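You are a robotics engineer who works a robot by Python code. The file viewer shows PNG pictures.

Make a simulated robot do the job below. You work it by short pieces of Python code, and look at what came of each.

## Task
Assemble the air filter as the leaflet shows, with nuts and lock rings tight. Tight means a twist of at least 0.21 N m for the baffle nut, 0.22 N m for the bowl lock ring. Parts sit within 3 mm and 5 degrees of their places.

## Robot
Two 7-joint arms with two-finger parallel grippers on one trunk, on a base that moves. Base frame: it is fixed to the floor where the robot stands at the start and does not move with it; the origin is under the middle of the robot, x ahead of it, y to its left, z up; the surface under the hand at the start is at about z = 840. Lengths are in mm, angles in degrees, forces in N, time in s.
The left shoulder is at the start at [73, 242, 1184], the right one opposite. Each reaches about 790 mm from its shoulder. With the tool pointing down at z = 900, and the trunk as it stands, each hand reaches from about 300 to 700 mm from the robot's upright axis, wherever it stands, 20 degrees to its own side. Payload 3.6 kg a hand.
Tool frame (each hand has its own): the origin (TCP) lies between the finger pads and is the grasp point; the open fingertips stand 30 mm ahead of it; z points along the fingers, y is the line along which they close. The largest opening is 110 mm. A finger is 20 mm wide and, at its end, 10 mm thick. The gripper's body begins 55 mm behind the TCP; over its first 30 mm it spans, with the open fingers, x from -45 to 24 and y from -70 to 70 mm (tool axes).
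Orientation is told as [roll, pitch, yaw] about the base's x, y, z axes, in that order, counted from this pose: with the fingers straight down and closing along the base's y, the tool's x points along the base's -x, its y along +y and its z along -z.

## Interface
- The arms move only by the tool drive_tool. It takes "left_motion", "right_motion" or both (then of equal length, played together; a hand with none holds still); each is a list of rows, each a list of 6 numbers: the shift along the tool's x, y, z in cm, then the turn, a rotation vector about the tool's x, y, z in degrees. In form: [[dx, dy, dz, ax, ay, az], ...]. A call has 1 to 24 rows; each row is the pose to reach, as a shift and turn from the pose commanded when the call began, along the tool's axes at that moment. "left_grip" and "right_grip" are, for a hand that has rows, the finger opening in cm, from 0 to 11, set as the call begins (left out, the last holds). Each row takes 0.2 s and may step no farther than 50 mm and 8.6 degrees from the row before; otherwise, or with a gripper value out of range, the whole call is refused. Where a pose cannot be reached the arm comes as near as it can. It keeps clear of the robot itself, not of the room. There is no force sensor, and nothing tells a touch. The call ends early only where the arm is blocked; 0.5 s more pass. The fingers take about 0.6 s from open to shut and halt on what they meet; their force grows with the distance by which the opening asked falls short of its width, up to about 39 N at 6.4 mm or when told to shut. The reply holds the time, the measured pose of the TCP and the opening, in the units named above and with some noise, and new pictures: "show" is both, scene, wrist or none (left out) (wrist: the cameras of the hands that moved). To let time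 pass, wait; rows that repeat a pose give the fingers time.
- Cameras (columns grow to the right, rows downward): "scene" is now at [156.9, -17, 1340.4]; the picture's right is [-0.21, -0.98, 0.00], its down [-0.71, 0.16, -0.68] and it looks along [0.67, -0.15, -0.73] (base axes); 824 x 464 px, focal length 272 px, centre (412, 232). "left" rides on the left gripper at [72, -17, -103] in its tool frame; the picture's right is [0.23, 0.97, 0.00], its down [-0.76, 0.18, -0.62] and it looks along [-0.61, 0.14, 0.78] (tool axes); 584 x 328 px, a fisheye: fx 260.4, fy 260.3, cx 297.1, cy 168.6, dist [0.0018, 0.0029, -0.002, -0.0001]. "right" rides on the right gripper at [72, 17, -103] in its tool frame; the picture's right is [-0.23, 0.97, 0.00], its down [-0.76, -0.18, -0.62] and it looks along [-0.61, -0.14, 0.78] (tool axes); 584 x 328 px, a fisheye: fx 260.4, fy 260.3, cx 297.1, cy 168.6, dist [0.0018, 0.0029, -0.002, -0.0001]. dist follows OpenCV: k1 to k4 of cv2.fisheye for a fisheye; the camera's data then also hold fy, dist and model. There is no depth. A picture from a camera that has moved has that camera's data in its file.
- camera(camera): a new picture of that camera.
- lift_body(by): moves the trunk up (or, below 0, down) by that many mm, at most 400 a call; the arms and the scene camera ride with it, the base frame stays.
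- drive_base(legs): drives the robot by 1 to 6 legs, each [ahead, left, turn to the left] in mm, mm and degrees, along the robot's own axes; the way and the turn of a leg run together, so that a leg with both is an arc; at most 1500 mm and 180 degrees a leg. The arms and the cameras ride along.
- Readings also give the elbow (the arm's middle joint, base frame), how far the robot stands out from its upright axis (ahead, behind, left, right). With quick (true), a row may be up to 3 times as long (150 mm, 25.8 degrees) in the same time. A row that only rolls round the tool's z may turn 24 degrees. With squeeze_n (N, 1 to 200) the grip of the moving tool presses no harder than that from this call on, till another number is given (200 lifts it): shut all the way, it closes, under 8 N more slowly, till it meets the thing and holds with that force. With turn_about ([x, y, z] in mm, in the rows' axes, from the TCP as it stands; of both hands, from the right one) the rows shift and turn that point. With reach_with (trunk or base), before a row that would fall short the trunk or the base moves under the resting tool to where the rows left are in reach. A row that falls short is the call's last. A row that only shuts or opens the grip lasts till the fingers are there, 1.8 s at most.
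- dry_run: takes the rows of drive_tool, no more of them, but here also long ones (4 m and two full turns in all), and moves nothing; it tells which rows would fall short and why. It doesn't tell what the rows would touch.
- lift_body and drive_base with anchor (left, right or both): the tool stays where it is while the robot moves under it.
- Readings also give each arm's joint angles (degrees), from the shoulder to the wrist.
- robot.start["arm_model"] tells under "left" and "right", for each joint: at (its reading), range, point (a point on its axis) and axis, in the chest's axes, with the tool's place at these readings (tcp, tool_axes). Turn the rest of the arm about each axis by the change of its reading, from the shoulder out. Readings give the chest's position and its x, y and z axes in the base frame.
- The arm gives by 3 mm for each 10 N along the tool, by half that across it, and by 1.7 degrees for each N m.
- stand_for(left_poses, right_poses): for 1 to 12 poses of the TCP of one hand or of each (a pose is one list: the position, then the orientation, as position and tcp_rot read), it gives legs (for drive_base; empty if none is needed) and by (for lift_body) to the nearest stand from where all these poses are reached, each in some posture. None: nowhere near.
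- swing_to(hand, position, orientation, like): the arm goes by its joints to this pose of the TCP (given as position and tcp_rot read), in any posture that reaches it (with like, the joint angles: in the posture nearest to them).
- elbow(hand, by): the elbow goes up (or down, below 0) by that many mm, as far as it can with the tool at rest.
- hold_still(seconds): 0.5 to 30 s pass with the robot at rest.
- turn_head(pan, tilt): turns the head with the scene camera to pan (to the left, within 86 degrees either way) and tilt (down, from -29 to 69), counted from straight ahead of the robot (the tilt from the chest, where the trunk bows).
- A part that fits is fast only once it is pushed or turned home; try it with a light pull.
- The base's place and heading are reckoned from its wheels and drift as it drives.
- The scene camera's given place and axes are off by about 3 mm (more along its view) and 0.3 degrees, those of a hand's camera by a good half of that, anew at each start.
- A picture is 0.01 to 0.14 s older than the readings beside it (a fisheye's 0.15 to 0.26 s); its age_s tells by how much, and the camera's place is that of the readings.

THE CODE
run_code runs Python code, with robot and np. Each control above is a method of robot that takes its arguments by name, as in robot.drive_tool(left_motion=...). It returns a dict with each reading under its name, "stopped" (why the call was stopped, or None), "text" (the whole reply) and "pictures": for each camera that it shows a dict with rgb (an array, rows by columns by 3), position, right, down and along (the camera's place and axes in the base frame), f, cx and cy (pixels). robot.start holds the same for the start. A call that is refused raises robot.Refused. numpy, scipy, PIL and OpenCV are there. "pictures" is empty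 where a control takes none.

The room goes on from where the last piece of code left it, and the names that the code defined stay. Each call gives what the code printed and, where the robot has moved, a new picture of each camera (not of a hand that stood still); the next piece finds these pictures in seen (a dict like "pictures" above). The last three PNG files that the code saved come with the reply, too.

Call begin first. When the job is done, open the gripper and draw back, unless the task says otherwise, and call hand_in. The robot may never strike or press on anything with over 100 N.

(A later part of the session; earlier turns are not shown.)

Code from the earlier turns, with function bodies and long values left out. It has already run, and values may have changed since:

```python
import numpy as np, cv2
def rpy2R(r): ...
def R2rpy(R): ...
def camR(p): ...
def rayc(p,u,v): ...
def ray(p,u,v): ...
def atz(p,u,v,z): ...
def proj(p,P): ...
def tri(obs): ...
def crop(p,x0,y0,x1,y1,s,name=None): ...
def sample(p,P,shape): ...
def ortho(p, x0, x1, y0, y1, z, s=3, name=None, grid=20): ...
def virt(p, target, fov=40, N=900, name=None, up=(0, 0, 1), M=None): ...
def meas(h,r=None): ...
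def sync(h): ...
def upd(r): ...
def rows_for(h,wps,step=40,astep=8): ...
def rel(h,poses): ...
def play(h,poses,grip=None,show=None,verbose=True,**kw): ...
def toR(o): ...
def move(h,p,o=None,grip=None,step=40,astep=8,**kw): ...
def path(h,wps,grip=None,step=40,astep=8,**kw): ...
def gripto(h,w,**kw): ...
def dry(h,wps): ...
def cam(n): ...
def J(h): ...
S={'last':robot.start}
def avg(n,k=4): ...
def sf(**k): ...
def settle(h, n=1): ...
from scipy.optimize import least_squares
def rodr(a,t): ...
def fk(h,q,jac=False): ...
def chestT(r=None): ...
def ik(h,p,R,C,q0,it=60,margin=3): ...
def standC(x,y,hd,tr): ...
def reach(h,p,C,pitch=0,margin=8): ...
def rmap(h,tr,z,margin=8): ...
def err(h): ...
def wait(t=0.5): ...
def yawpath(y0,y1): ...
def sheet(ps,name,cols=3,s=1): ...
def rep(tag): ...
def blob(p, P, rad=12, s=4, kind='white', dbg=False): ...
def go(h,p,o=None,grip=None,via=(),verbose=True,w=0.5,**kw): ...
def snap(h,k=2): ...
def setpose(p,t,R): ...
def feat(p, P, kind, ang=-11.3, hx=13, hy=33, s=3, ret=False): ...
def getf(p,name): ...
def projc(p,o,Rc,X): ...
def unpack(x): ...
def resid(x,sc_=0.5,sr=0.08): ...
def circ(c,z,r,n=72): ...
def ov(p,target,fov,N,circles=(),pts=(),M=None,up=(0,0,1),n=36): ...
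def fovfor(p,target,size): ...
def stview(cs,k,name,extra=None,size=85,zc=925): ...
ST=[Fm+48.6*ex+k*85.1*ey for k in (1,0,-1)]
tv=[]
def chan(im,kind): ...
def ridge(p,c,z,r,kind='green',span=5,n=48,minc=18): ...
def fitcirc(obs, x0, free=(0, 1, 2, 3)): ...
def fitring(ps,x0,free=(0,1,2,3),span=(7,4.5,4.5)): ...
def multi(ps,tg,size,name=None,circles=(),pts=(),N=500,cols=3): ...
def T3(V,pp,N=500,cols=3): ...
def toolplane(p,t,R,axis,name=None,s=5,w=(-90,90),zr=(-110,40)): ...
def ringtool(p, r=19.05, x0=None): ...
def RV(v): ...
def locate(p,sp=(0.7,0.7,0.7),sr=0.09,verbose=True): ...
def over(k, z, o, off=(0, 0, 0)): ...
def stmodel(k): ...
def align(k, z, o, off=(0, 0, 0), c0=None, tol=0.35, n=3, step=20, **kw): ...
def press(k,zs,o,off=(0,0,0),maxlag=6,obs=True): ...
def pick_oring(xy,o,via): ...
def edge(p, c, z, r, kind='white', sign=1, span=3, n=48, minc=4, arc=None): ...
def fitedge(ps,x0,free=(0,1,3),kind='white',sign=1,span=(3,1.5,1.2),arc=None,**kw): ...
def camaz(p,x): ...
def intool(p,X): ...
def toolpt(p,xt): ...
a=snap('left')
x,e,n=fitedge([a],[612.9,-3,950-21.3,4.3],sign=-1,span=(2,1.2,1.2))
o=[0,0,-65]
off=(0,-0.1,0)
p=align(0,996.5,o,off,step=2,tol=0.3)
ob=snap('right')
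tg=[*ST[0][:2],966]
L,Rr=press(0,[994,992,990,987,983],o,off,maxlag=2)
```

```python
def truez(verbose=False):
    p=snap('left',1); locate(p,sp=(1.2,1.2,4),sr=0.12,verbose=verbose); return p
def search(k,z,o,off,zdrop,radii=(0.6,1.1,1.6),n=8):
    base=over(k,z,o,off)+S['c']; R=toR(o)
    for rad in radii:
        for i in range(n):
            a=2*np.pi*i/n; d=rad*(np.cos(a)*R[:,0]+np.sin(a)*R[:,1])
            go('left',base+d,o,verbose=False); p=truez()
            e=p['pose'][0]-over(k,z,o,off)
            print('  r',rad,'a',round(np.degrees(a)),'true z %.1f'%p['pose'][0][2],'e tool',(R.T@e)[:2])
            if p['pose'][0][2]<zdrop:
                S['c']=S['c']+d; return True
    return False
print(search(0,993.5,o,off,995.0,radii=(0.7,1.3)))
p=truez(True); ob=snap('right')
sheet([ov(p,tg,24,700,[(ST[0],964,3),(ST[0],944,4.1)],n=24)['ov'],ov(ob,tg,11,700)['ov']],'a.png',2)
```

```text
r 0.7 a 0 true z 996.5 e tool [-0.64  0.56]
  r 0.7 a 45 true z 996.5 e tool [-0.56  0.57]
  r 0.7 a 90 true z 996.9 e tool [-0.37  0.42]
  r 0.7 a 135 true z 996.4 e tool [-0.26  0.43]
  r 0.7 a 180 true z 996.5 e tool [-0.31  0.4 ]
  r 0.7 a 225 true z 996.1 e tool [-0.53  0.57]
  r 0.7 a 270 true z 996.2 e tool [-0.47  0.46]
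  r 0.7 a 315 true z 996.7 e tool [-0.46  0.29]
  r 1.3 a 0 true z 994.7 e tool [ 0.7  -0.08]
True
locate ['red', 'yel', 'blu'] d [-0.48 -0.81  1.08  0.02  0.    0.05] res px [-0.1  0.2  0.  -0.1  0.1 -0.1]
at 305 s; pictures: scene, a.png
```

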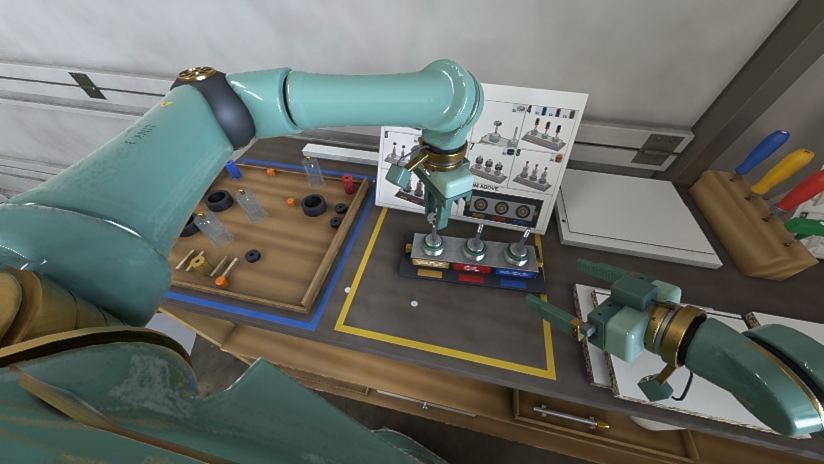

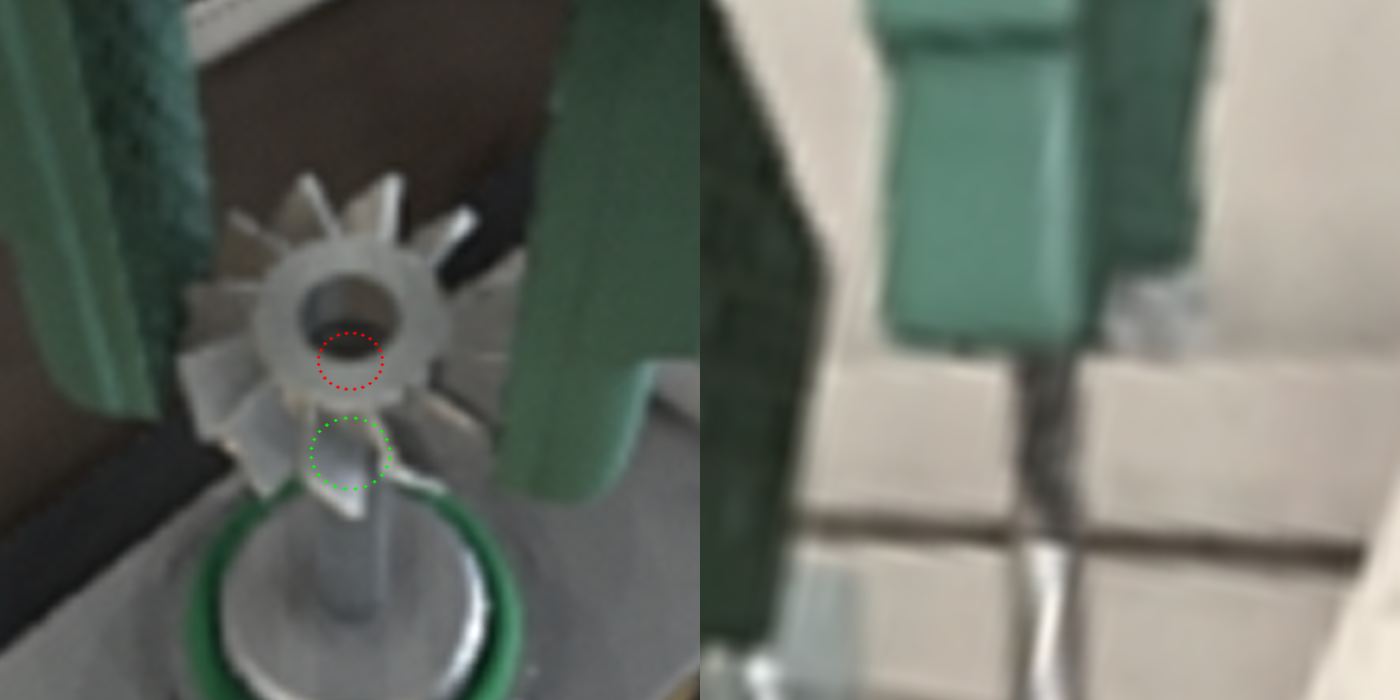

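```python
S['c'][:2]-=np.array([-0.3,-0.5])*0+np.array([0.2,0.4])
L,Rr=press(0,[991,987,980,965,950,940,935,932,930],o,off,maxlag=3)
sheet([ov(q,[*ST[0][:2],q['pose'][0][2]-25],24,350)['ov'] for q in L[-5:]]+[ov(q,[*ST[0][:2],910],11,350)['ov'] for q in Rr[-5:]],'a.png',min(5,len(L)))
```

```text
z 991 true z 990.8 read z 991.9 e [-0.4   0.67 -0.18] rot [ 0.05 -0.    0.05] w 28.9
 z 987 true z 987.8 read z 987.4 e [-0.35  0.73  0.76] rot [0.03 0.   0.05] w 28.9
 z 980 true z 980.4 read z 982.6 e [-0.33  0.88  0.39] rot [ 0.04 -0.    0.06] w 28.9
 z 965 true z 965.3 read z 965.3 e [-0.63  0.5   0.28] rot [0.05 0.   0.06] w 28.9
 z 950 true z 949.8 read z 950.6 e [-1.02  0.96 -0.2 ] rot [0.05 0.01 0.08] w 28.9
 z 940 true z 940.0 read z 939.5 e [-0.5   1.13 -0.04] rot [0.   0.01 0.06] w 28.9
 z 935 true z 935.2 read z 935.8 e [-0.48  1.24  0.24] rot [0.   0.01 0.07] w 28.9
 z 932 true z 934.5 read z 934.0 e [-0.49  1.09  2.53] rot [-0.01  0.01  0.07] w 28.9
 z 930 true z 934.5 read z 933.9 e [-0.47  1.08  4.47] rot [-0.01  0.01  0.06] w 28.9
at 317 s; pictures: scene, left, a.png
```

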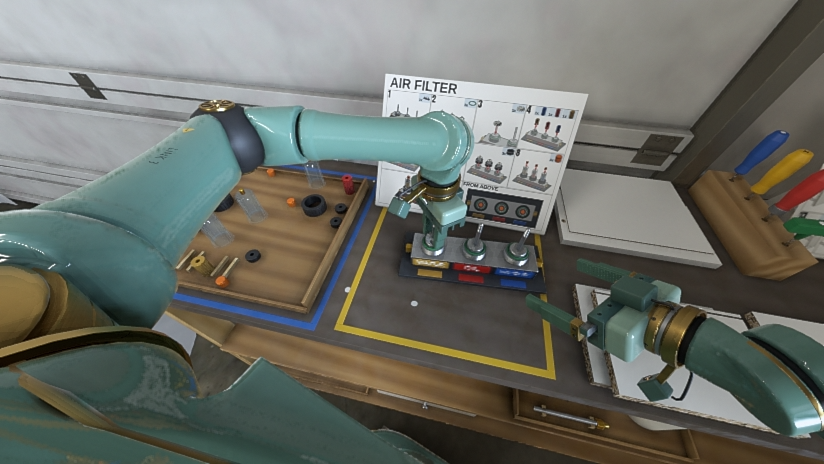

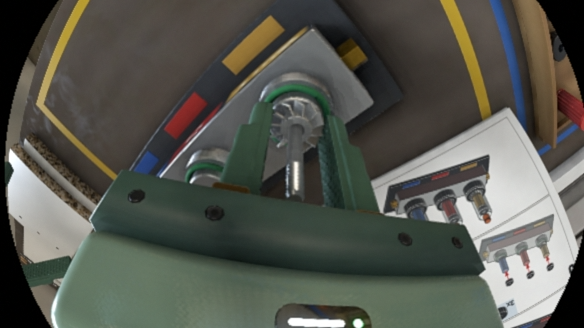

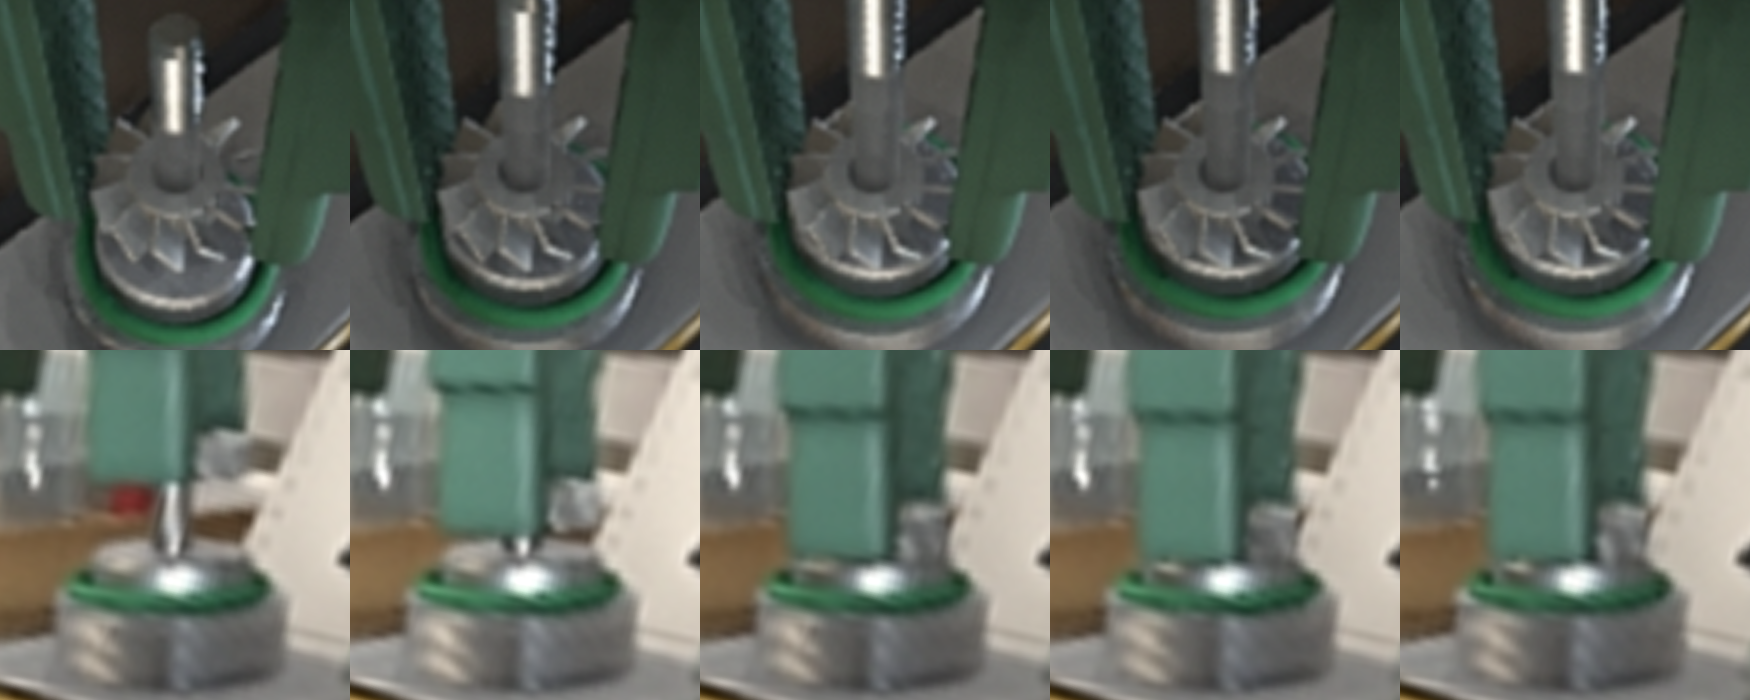

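```python
go('left',over(0,934,o,off)+S['c'],o,step=3,verbose=False,w=0)
gripto('left',46); wait(0.5)
go('left',over(0,1020,o),o,step=20)
a=snap('left'); locate(a); ob=snap('right')
sheet([ov(a,[*ST[0][:2],905],20,600)['ov'],ov(ob,[*ST[0][:2],905],11,600)['ov']],'b.png',2)
go('left',[560,180,1030],[0,0,-60],via=[([570,-50,1030],o)],w=0)
go('left',[545,242,1000],[0,0,-105])
y1=snap('left'); ortho(y1,470,660,130,340,850,4,'a.png');
```

```text
left at [ 560.9 -230.9  934.5] [ -0.1   0.1 -65.1] err [ 0.43 -0.29  0.5 ] [ 0.05  0.13 -0.1 ] w 46.2 t 318.1
left cmd [ 560.47 -231.63 1020.  ] [  0.   0. -65.] err [ 0.73 -0.97  1.2 ] [ 0.05  0.13 -0.1 ] w 46.2 j [ 100.   38.  -88.  104.  130. -114.   69.]
locate ['red', 'yel', 'blu'] d [-0.1  -0.54  0.55 -0.03  0.01  0.05] res px [-0.1  0.2  0.  -0.1  0.1 -0. ]
left cmd [ 560.  180. 1030.] [  0.   0. -60.] err [-0.1 -1.3  1.2] [-0.1   0.17 -0.1 ] w 46.2 j [  99.  112.  -83.  122.  134. -119.   22.]
left cmd [ 545.  242. 1000.] [   0.    0. -105.] err [-3.7 -0.4  0.1] [-0.19  0.05  0.3 ] w 46.2 j [ 111.  121.  -95.  120.  129. -122.  -34.]
at 326 s; pictures: scene, left, b.png, a.png
```

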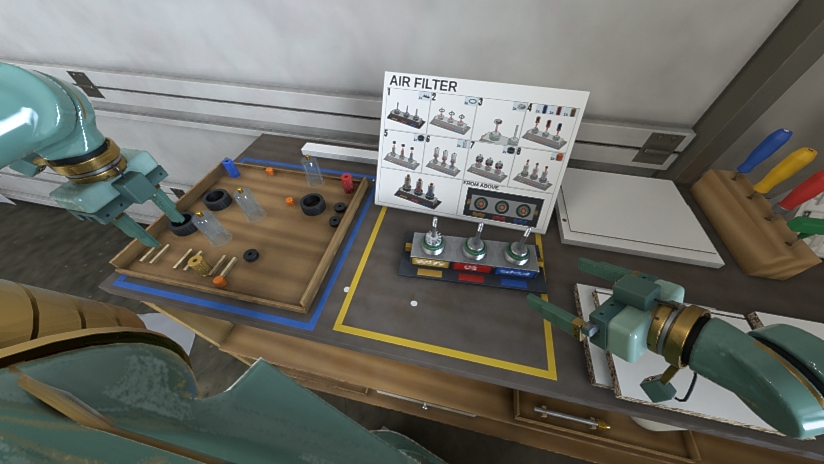

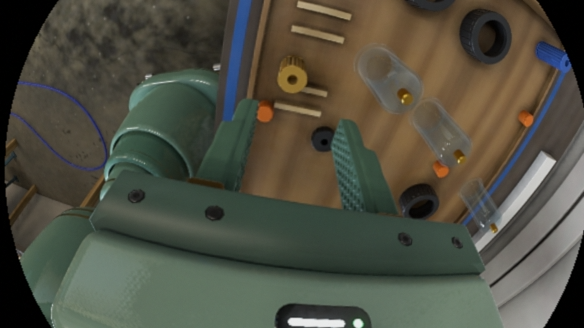

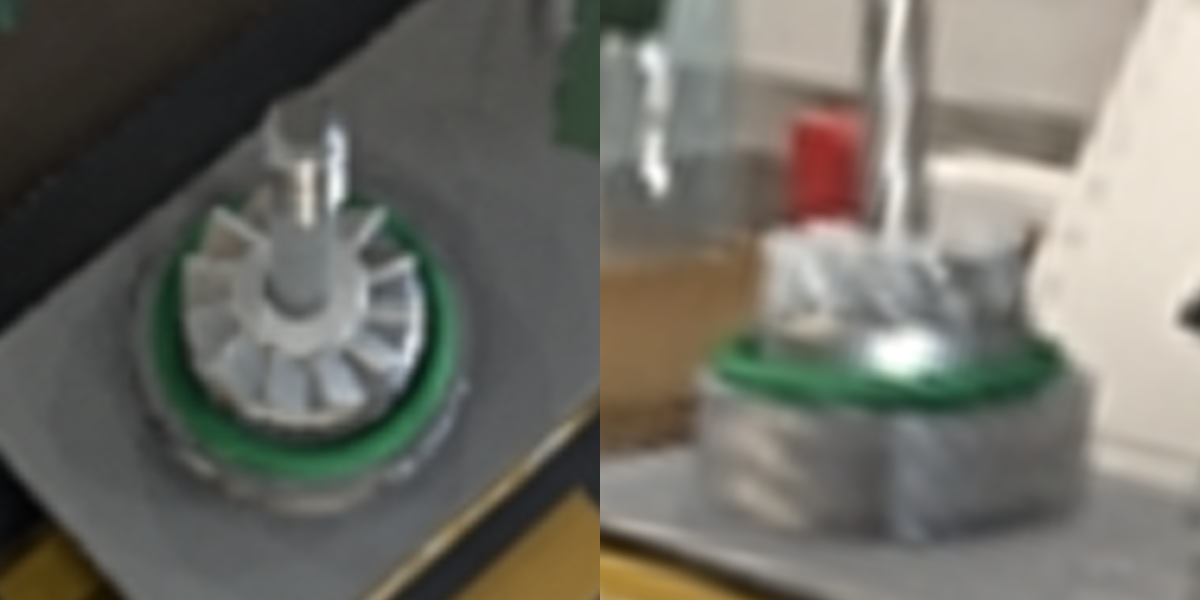

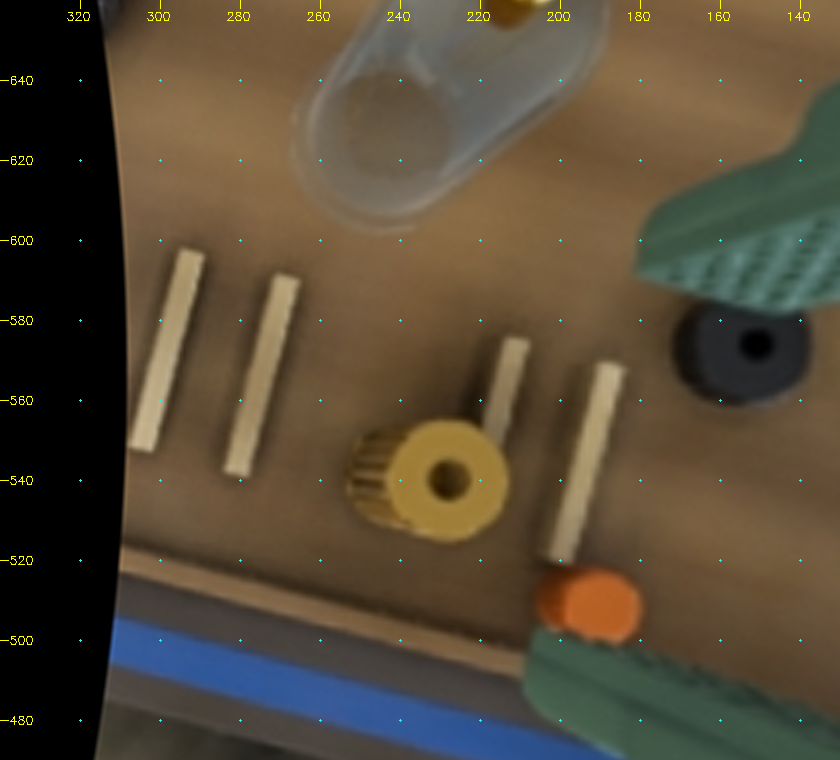

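```python
x,e,n=fitedge([y1],[541,240,890,4.5],kind='white',sign=-1,span=(3,1.5,1.2)); print(x,e,n)
print(fitedge([y1,tv[7],tv[6],tv[0]],x,free=(0,1,2,3),kind='white',sign=-1,span=(2.5,1.5,1.2)))
go('left',[x[0],x[1],930],grip=44,step=20); y2=snap('left')
x,e,n=fitedge([y2],x,kind='white',sign=-1,span=(3,1.5,1.2)); print(x,e,n)
print(fitedge([y2],[*x[:3],13.2],kind='white',sign=1,span=(2,1.5,1.2)))
go('left',[x[0],x[1],897],step=15); y3=snap('left')
x,e,n=fitedge([y3],x,kind='white',sign=-1,span=(3,1.5,1.2)); print(x,e,n,intool(y3,x))
print(fitedge([y3],[*x[:3],13.2],kind='white',sign=1,span=(2,1.5,1.2)))
multi([y2,y3],[x[0],x[1],875],80,'a.png',circles=[(x,890,13.2),(x,890,4.5),(x,848.5,13.2)],cols=2,N=700);
```

```text
[541.15 241.36 890.     4.33] 0.08 48
(array([541.04, 240.98, 888.83,   4.29]), np.float64(0.18), 79)
left cmd [541.15 241.36 930.  ] [   0.    0. -105.] err [-1.65 -1.46  0.3 ] [-0.05  0.22  0.1 ] w 44.6 j [ 116.  123. -109.  120.  116. -110.  -41.]
[541.35 242.55 890.     4.39] 0.05 48
(array([541.07, 242.98, 890.  ,  12.63]), np.float64(0.16), 47)
left cmd [541.35 242.55 897.  ] [   0.    0. -105.] err [0.85 0.35 0.1 ] [-0.03 -0.1   0.2 ] w 44.6 j [ 118.  124. -116.  118.  109. -105.  -45.]
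[538.96 241.56 890.     4.32] 0.04 48 [-1.57 -2.05  7.  ]
(array([538.79, 241.88, 890.  ,  12.5 ]), np.float64(0.21), 48)
at 329 s; pictures: scene, left, a.png
```

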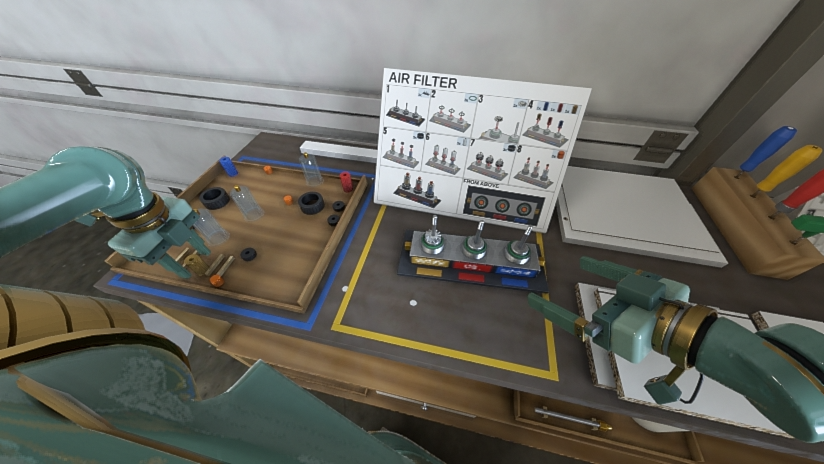

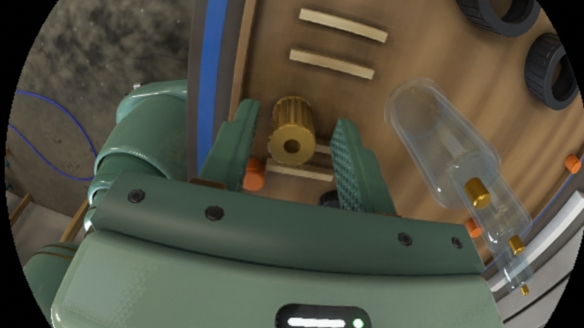

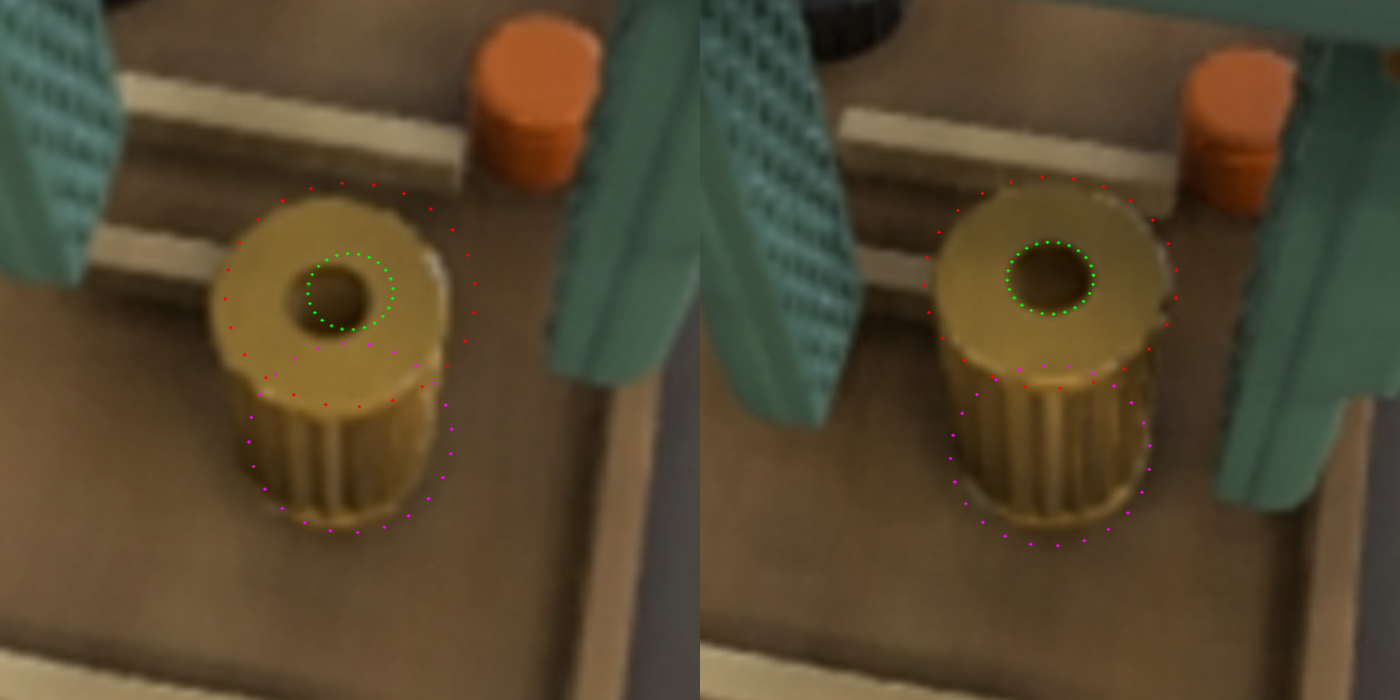

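```python
def fitcyl(p,x0,zb,kind='white',kb=None,sb=1,r=None,verbose=True):
    # top rim (full) + bottom rim (near arc); x=(cx,cy,ztop,r); zb bottom height known, or r known and zb guessed
    x=np.r_[np.array(x0,float),zb]; o=np.array(p['position'])
    for sp in (2.5,1.5,1.0):
        u1=edge(p,x,x[2],x[3],kind,1,sp); u2=edge(p,x,x[4],x[3],kb or kind,sb,sp,n=30,minc=2,arc=(camaz(p,x),55))
        d1=np.array([ray(p,*u) for u in u1]); d2=np.array([ray(p,*u) for u in u2])
        free=[0,1,2,3] if r is None else [0,1,2,4]
        if r is not None: x[3]=r
        def f(y):
            xx=x.copy(); xx[free]=y; out=[]
            for d,z in ((d1,xx[2]),(d2,xx[4])):
                P=o+d*((z-o[2])/d[:,2])[:,None]; out.append(np.hypot(P[:,0]-xx[0],P[:,1]-xx[1])-xx[3])
            return np.concatenate(out)
        s=least_squares(f,x[free],loss='soft_l1',f_scale=0.2); x[free]=s.x
    if verbose: print('cyl',x,'h %.1f'%(x[2]-x[4]),'res %.2f'%np.median(np.abs(s.fun)),len(u1),len(u2),'tool',intool(p,x))
    return x
xx=fitcyl(y3,[538.5,240,887.5,12.8],848.5,kind='white',kb='yellow')
xx=fitcyl(y3,[538.5,240,887.5,12.8],848.5,kind='yellow',kb='yellow')
xx2=fitcyl(y2,[541,241.5,887.5,12.8],848.5,kind='yellow',kb='yellow')
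go('left',[xx[0]+0.6,xx[1]+0.3,894],step=4); y4=snap('left')
xx=fitcyl(y4,xx[:4],848.5,kind='yellow',kb='yellow')
multi([y3,y4],[xx[0],xx[1],872],70,'a.png',circles=[(xx,xx[2],xx[3]),(xx,xx[2],4.5),(xx,848.5,xx[3])],cols=2,N=700);
print(S['last']['text'])
```

```text
cyl [538.53 239.89 886.97  12.86 848.5 ] h 38.5 res 0.12 46 29 tool [-3.3  -2.03 10.03]
cyl [538.83 240.05 886.84  12.69 848.5 ] h 38.3 res 0.22 44 29 tool [-3.07 -1.79 10.16]
cyl [541.08 241.4  886.42  12.92 848.5 ] h 37.9 res 0.17 45 27 tool [ 0.01 -0.07 43.58]
left cmd [539.43 240.35 894.  ] [   0.    0. -105.] err [-0.93 -0.65  0.1 ] [-0.03 -0.1   0.2 ] w 44.6 j [ 118.  124. -116.  118.  108. -104.  -45.]
cyl [540.3  239.5  886.68  12.84 848.5 ] h 38.2 res 0.20 47 30 tool [-0.59  1.06  7.32]
time_s: 330.1
left_position: [538.5, 239.7, 894.1]
left_tcp_rot: [0.1, 0.0, -104.8]
left_gripper_width: 44.6
left_joint angles: [118.3, 124.1, -116.5, 118.2, 108.2, -103.9, -44.8]
left_elbow: [269.5, 353.2, 1110.4]
right_position: [399.8, -421.1, 975.0]
right_tcp_rot: [-0.2, -59.8, 29.9]
right_gripper_width: 109.9
right_joint angles: [72.8, 58.4, -83.8, 132.2, -143.6, 34.8, -161.3]
right_elbow: [26.6, -678.1, 1092.0]
trunk travel left (down, up): [-292.0, 471.0]
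robot x, y, heading: [65.2, -129.5, -30.3]
stands out: [508.0, 313.0, 651.0, 556.0]
chest position: [114.5, -157.0, 1177.7]
chest axes: [[0.8524, -0.499, -0.1563], [0.5052, 0.863, -0.0001], [0.135, -0.0789, 0.9877]]
head pan, tilt: [27.9, 49.9]
at 330 s; pictures: scene, left, a.png
```

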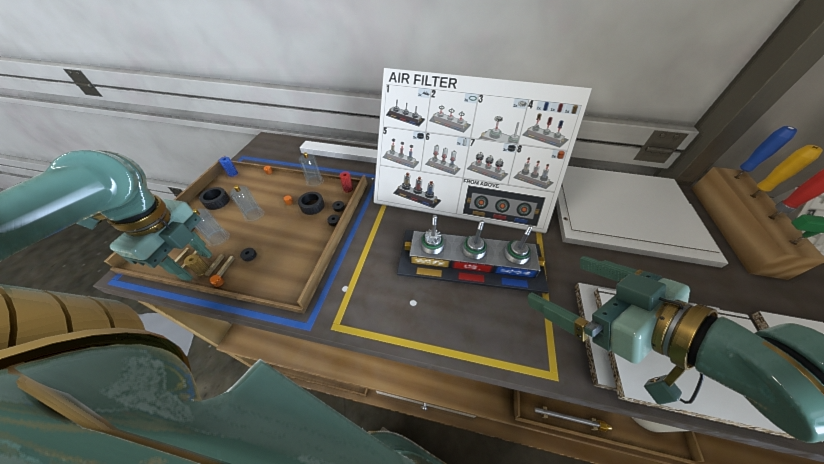

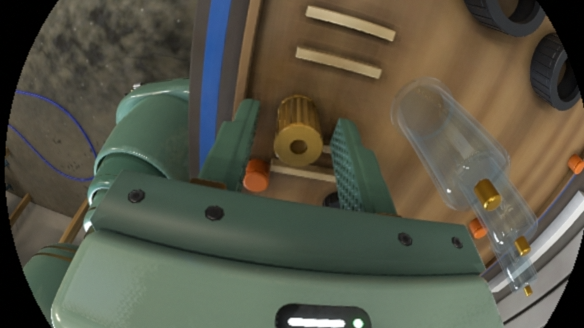

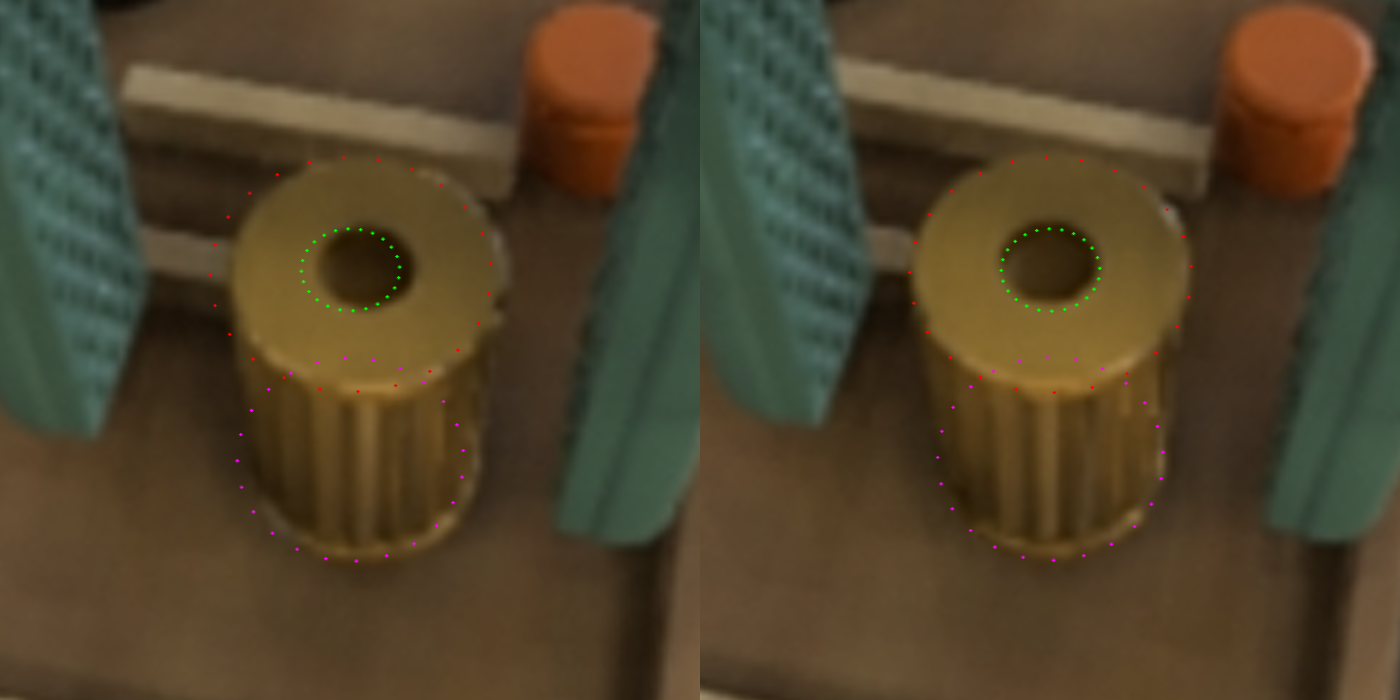

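```python
go('left',[539.9,239.8,894],step=4,verbose=False)
gripto('left',0,squeeze_n=20); wait(1)
go('left',[539.9,239.8,1020],step=25)
o=[0,0,-49.5]
go('left',over(0,1035,o),o,via=[([560,150,1035],[0,0,-75]),([570,-60,1035],o)],w=0)
go('left',over(0,1018,o),o,step=5)
p=snap('left'); locate(p); ob=snap('right')
tz=p['pose'][0][2]
xx=fitcyl(p,[*ST[0][:2],tz-7.5,12.85],tz-45.5,kind='yellow',kb='yellow',r=12.85)
xh,e,n=fitedge([p],[xx[0],xx[1],xx[2],4.4],sign=-1,span=(1.5,1.2)); print(xh,e,intool(p,xh))
tg=[*ST[0][:2],985]
sheet([ov(p,tg,30,700,[(xx,xx[2],xx[3]),(xx,xx[4],xx[3]),(ST[0],966,3)],n=24)['ov'],ov(ob,tg,14,700)['ov']],'a.png',2)
```

```text
left at [539.1 238.7 894.6] [   0.1    0.  -104.8] err [-0.8 -1.1  0.6] [-0.03 -0.1   0.2 ] w 24.1 t 332.3
left cmd [ 539.9  239.8 1020. ] [   0.    0. -105.] err [-0.2 -0.9 -0.5] [0.  0.  0.2] w 24.0 j [ 107.  121.  -88.  120.  134. -124.  -32.]
left cmd [ 560.47 -231.63 1035.  ] [  0.    0.  -49.5] err [-1.17  0.43  0.8 ] [ 0.08  0.06 -0.2 ] w 24.0 j [  98.   38.  -82.  104.  134. -121.   89.]
left cmd [ 560.47 -231.63 1018.  ] [  0.    0.  -49.5] err [ 0.73 -0.27  0.1 ] [ 0.15  0.13 -0.2 ] w 24.0 j [  96.   38.  -82.  104.  131. -120.   88.]
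locate ['red', 'yel', 'blu'] d [ 0.07  0.58 -0.11  0.06 -0.01 -0.09] res px [-0.2  0.1  0.1  0.   0.1 -0.2]
cyl [ 559.18 -229.89 1012.07   12.85  975.88] h 36.2 res 0.12 42 30 tool [ 1.76 -0.29  5.83]
[ 560.24 -230.42 1012.07    4.47] 0.04 [0.67 0.17 5.83]
at 341 s; pictures: scene, left, a.png
```

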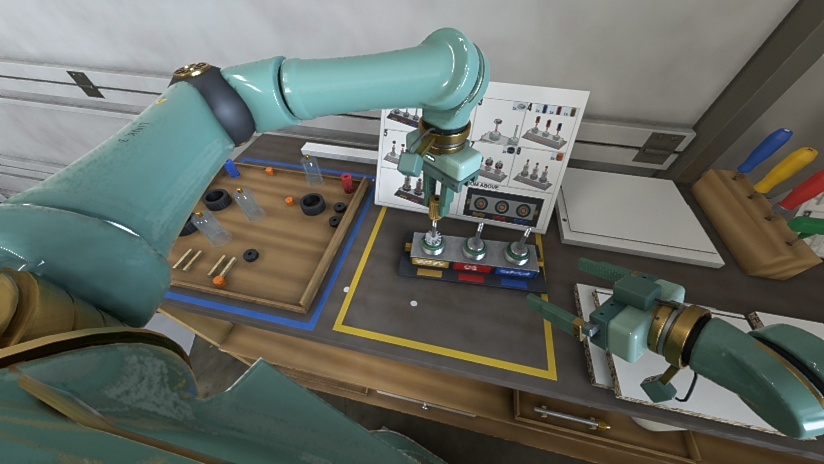

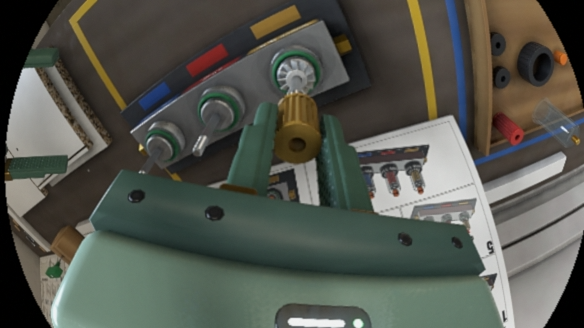

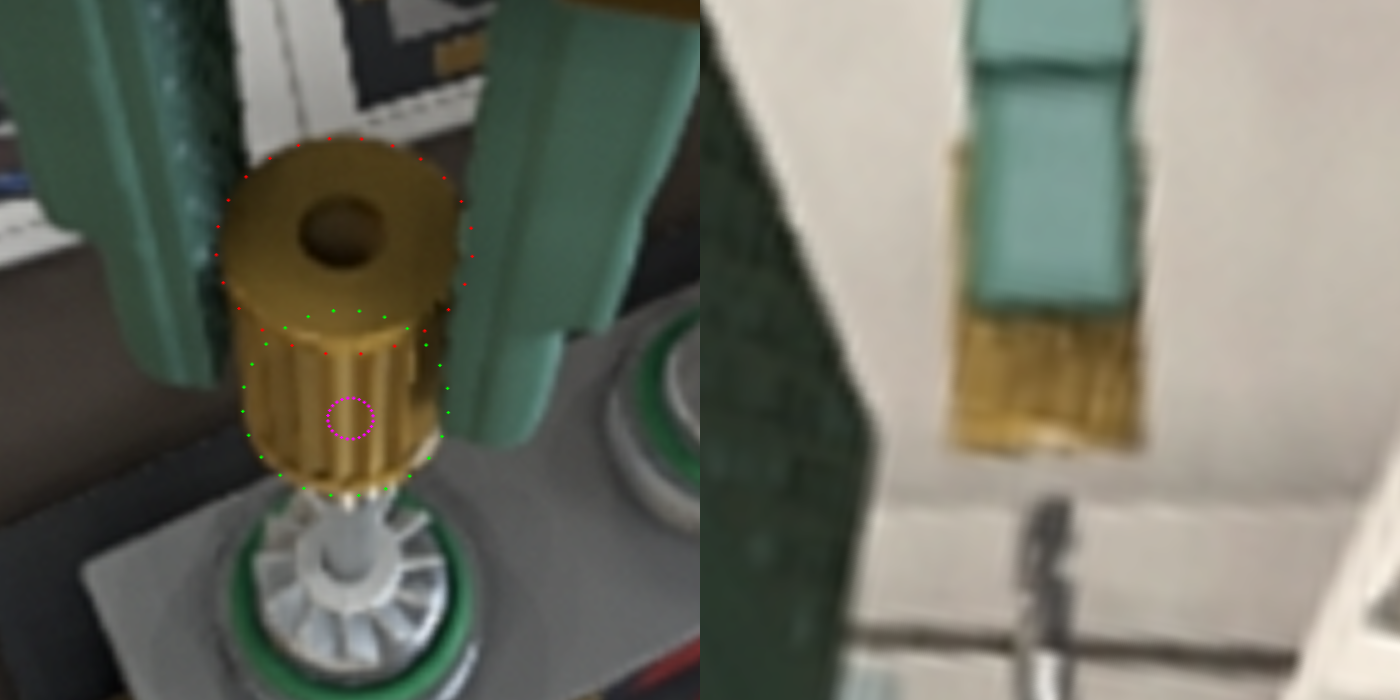

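```python
off=(-0.4,0.1,0)
def sideplane(ob,k,zr,w=30,s=8,c=None):
    # vertical plane through station k, facing the observer; columns grow to the observer's right
    c=np.array([*(ST[k] if c is None else c)[:2],0.]); a=c-np.array(ob['position']); a[2]=0; a/=np.linalg.norm(a); rt=np.cross(a,[0,0,1])
    u=np.arange(-w,w,1/s); z=np.arange(zr[1],zr[0],-1/s); Z,U=np.meshgrid(z,u,indexing='ij')
    im=sample(ob,c+U.reshape(-1,1)*rt+Z.reshape(-1,1)*np.array([0,0,1.]),Z.shape); return im,u,z,rt
def sideov(ob,k,zr,w=30,s=8,c=None):
    im,u,z,rt=sideplane(ob,k,zr,w,s,c); im=im.copy()
    for zz in np.arange(np.ceil(zr[0]/10)*10,zr[1],10):
        r_=int((zr[1]-zz)*s); cv2.putText(im,'%d'%zz,(0,r_+4),0,0.4,(255,0,0),1)
        for uu in np.arange(-w+10,w,10): cv2.circle(im,(int((uu+w)*s),r_),1,(255,0,0),-1)
    return im
p=align(0,1014.5,o,off,step=2,tol=0.3)
L,Rr=press(0,[1012,1010,1007,1002],o,off,maxlag=2)
sheet([sideov(q,0,(940,1020),25,7) for q in Rr],'a.png',4)
```

```text
align z 1014.5 e [-0.65  0.87 -0.56] rot [ 0.09  0.01 -0.1 ]
 align z 1014.5 e [-0.15  0.54 -0.15] rot [ 0.08  0.02 -0.1 ]
 align z 1014.5 e [ 0.21 -0.68  0.11] rot [ 0.05  0.02 -0.11]
 align z 1014.5 e [-0.25  0.12 -0.36] rot [ 0.08  0.02 -0.09]
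 z 1012 true z 1011.5 read z 1011.1 e [ 0.02 -0.24 -0.46] rot [ 0.08  0.01 -0.13] w 24.0
 z 1010 true z 1010.1 read z 1010.3 e [ 0.43 -0.44  0.09] rot [ 0.07 -0.01 -0.11] w 24.0
 z 1007 true z 1006.2 read z 1006.3 e [ 0.03  0.1  -0.76] rot [ 0.1   0.   -0.12] w 24.0
 z 1002 true z 1001.6 read z 1001.6 e [ 0.01 -0.43 -0.39] rot [ 0.08  0.   -0.13] w 24.0
at 349 s; pictures: scene, left, a.png
```

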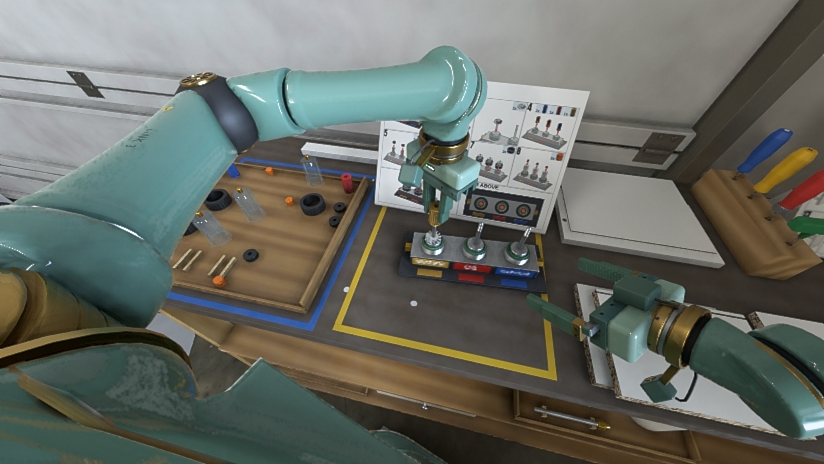

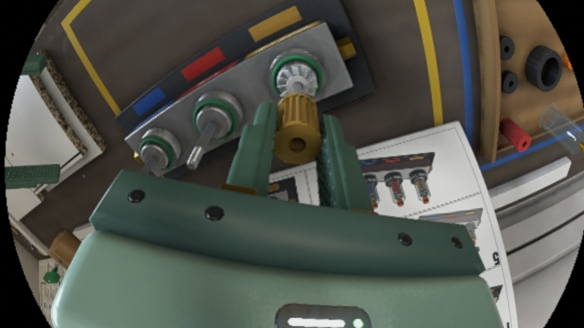

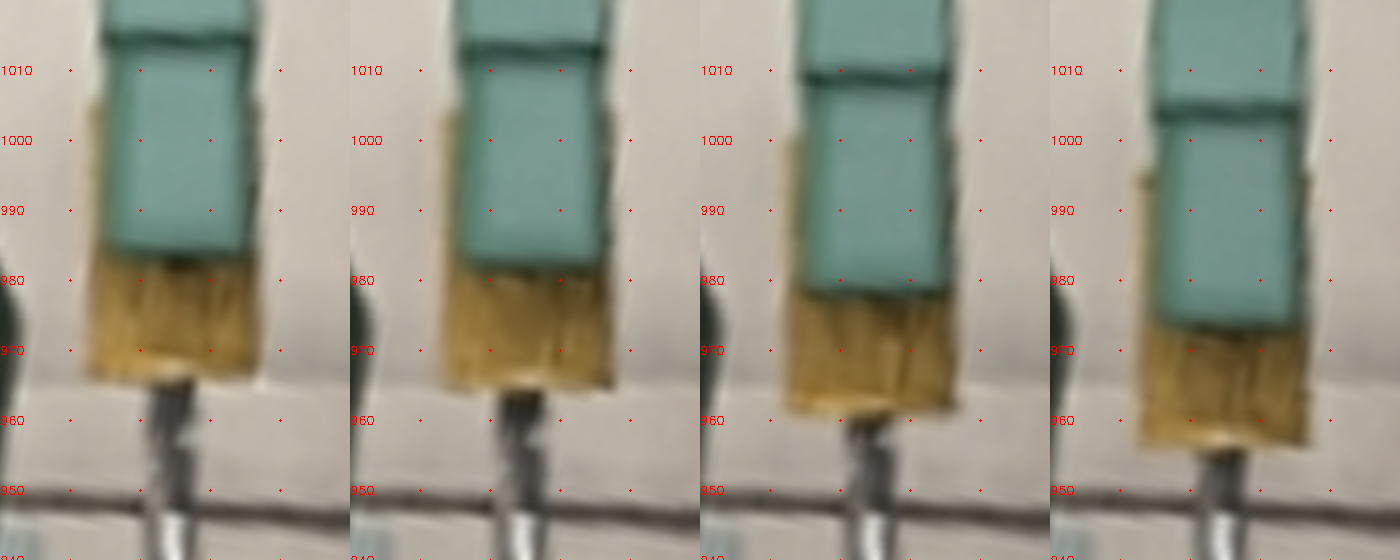

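```python
L,Rr=press(0,[990,975,963,959,956,954],o,off,maxlag=2)
zt=L[-1]['pose'][0][2]
go('left',over(0,zt-0.3,o,off)+S['c'],o,step=3,verbose=False,w=0)
gripto('left',44); wait(0.5)
go('left',over(0,1020,o),o,step=20,w=0)
ob=snap('right'); sheet([sideov(q,0,(880,980),30,7) for q in (Rr[-1],ob)],'b.png',2)
dry('left',[([700,0,1030],[0,0,-105]),([777,-30,1000],[0,0,-105]),([777,-30,903],[0,0,-105])])
go('left',[760,10,1010],[0,0,-105],via=[([600,-100,1030],[0,0,-75])])
a=snap('left'); ortho(a,690,880,-160,100,850,3.5,'a.png');
```

```text
z 990 true z 989.5 read z 990.9 e [ 0.08 -0.47 -0.54] rot [ 0.08 -0.   -0.11] w 23.9
 z 975 true z 974.4 read z 974.9 e [-0.54 -0.72 -0.59] rot [ 0.08  0.01 -0.14] w 23.9
 z 963 true z 962.5 read z 962.7 e [ 0.13 -0.65 -0.46] rot [ 0.09 -0.01 -0.12] w 23.9
 z 959 true z 958.3 read z 959.4 e [ 0.26 -0.19 -0.71] rot [ 0.1  -0.01 -0.12] w 23.9
 z 956 true z 957.6 read z 958.9 e [ 0.22 -0.29  1.61] rot [ 0.09 -0.01 -0.1 ] w 23.9
 z 954 true z 957.4 read z 958.9 e [ 0.21 -0.39  3.44] rot [ 0.09 -0.01 -0.1 ] w 23.9
left at [ 560.8 -231.8  958.1] [  0.    0.2 -49.7] err [0.19 0.18 0.96] [ 0.15  0.13 -0.2 ] w 44.1 t 358.5
left cmd [ 560.47 -231.63 1020.  ] [  0.    0.  -49.5] err [-0.57 -1.17  1.  ] [ 0.15  0.13 -0.2 ] w 44.1 j [  97.   38.  -82.  104.  131. -120.   88.]
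every row is in reach
left cmd [ 760.   10. 1010.] [   0.    0. -105.] err [ 0.2 -2.6 -0.2] [ 0.19 -0.05 -0.  ] w 44.1 j [  80.   60.  -56.   76.  124. -132.  -15.]
at 363 s; pictures: scene, left, b.png, a.png
```

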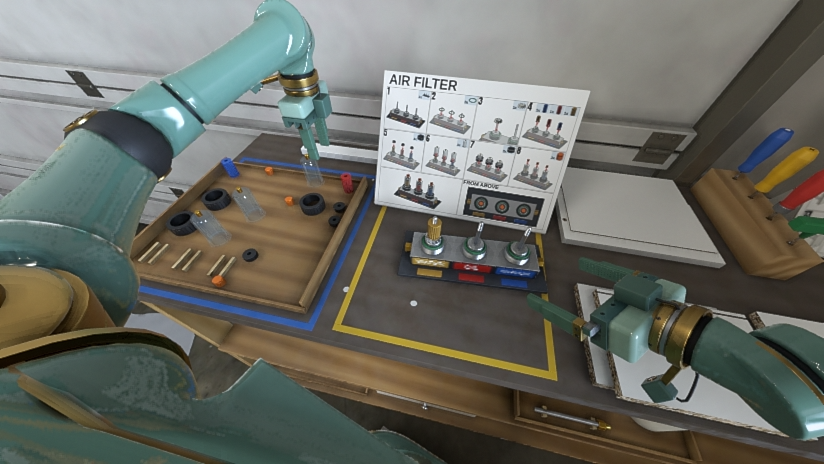

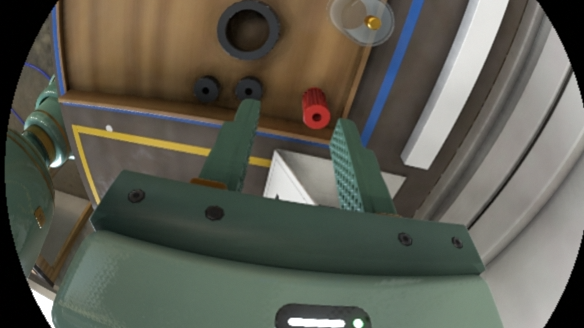

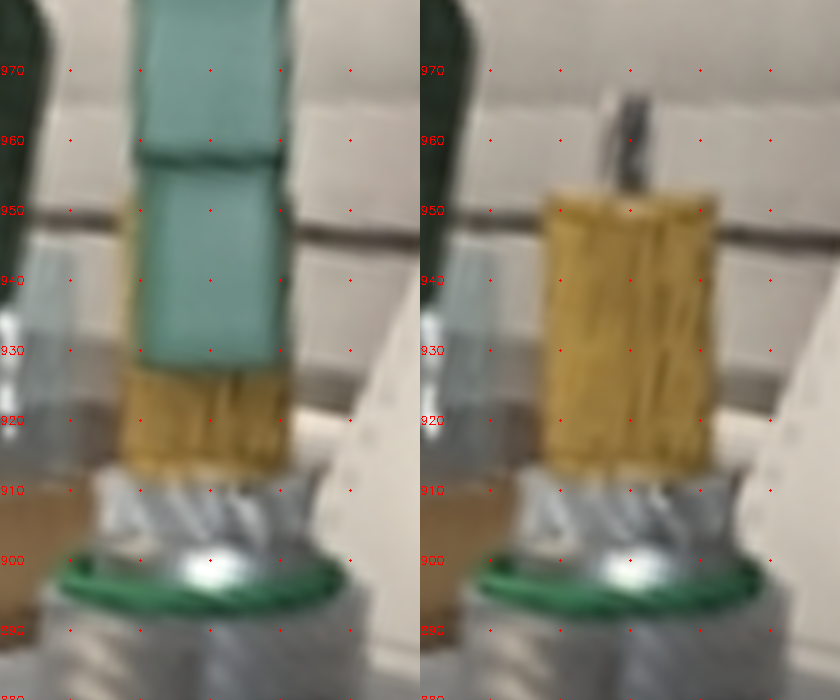

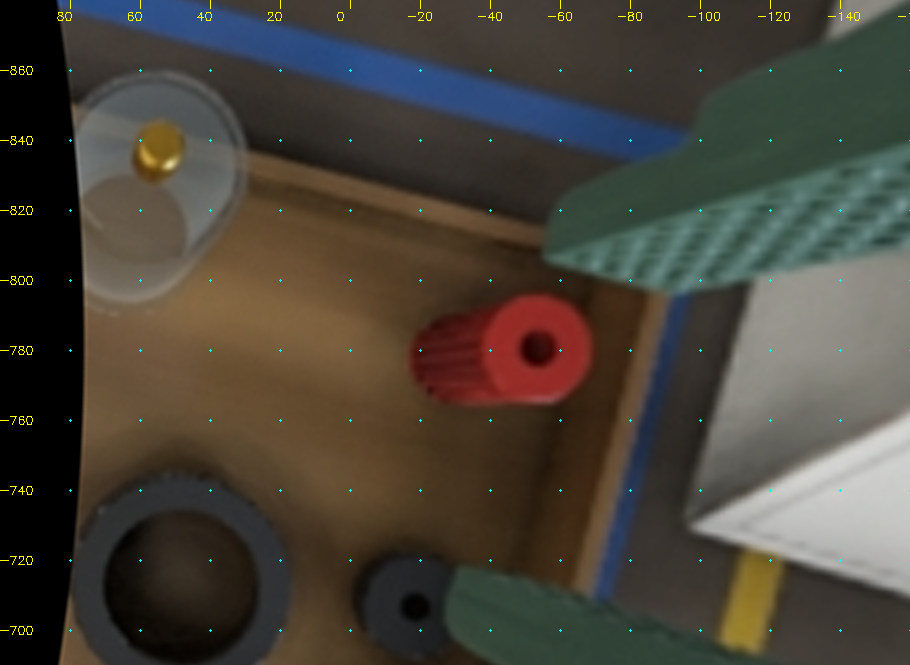

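```python
def pick_el(xy,ztop,o,kind,via=()):
    go('left',[xy[0],xy[1],ztop+42],o,grip=44,step=25,via=via); a=snap('left')
    x=fitcyl(a,[xy[0],xy[1],ztop,12.7],848.5,kind=kind,kb=kind)
    if np.hypot(x[0]-xy[0],x[1]-xy[1])>5: print('far off'); return
    go('left',[x[0],x[1],ztop+12],step=10,verbose=False,w=0)
    go('left',[x[0],x[1],ztop+6],step=3); a=snap('left')
    x=fitcyl(a,x[:4],848.5,kind=kind,kb=kind); xt=intool(a,x)
    if np.abs(xt[:2]).max()>0.6:
        go('left',S['left'][0]+0.7*np.r_[x[:2]-S['left'][0][:2],0],step=3); a=snap('left'); x=fitcyl(a,x[:4],848.5,kind=kind,kb=kind)
    v1=ov(a,[x[0],x[1],875],35,600,[(x,x[2],x[3]),(x,848.5,x[3])],n=24)['ov']
    gripto('left',0,squeeze_n=20); wait(1)
    go('left',S['left'][0]+[0,0,60],step=20); a=snap('left')
    sheet([v1,ov(a,[x[0],x[1],935],35,600)['ov']],'a.png',2)
pick_el([777.5,-30.5],897,[0,0,-105],'red',via=[([777.5,-30.5,1000],[0,0,-105])])
```

```text
left cmd [777.5 -30.5 939. ] [   0.    0. -105.] err [-1.5 -0.6  0.5] [ 0.19 -0.05 -0.  ] w 44.1 j [  73.   50.  -54.   67.  110. -121.  -23.]
cyl [777.32 -31.48 894.62  12.88 848.5 ] h 46.1 res 0.11 46 29 tool [-1.    0.08 44.38]
left cmd [777.32 -31.48 903.  ] [   0.    0. -105.] err [-0.42  0.28  0.8 ] [ 0.19 -0.05 -0.  ] w 44.1 j [  70.   49.  -54.   65.  105. -115.  -27.]
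cyl [777.28 -31.11 894.69  12.9  848.5 ] h 46.2 res 0.14 44 30 tool [ 0.35 -0.13  8.31]
left at [776.7 -31.2 904. ] [  -0.1    0.2 -105. ] err [-0.62  0.28  1.  ] [0.22 0.04 0.  ] w 24.5 t 368.6
left cmd [777.32 -31.48 963.  ] [   0.    0. -105.] err [0.08 0.78 0.1 ] [0.22 0.04 0.  ] w 24.5 j [  76.   51.  -55.   68.  114. -125.  -20.]
at 371 s; pictures: scene, left, a.png
```

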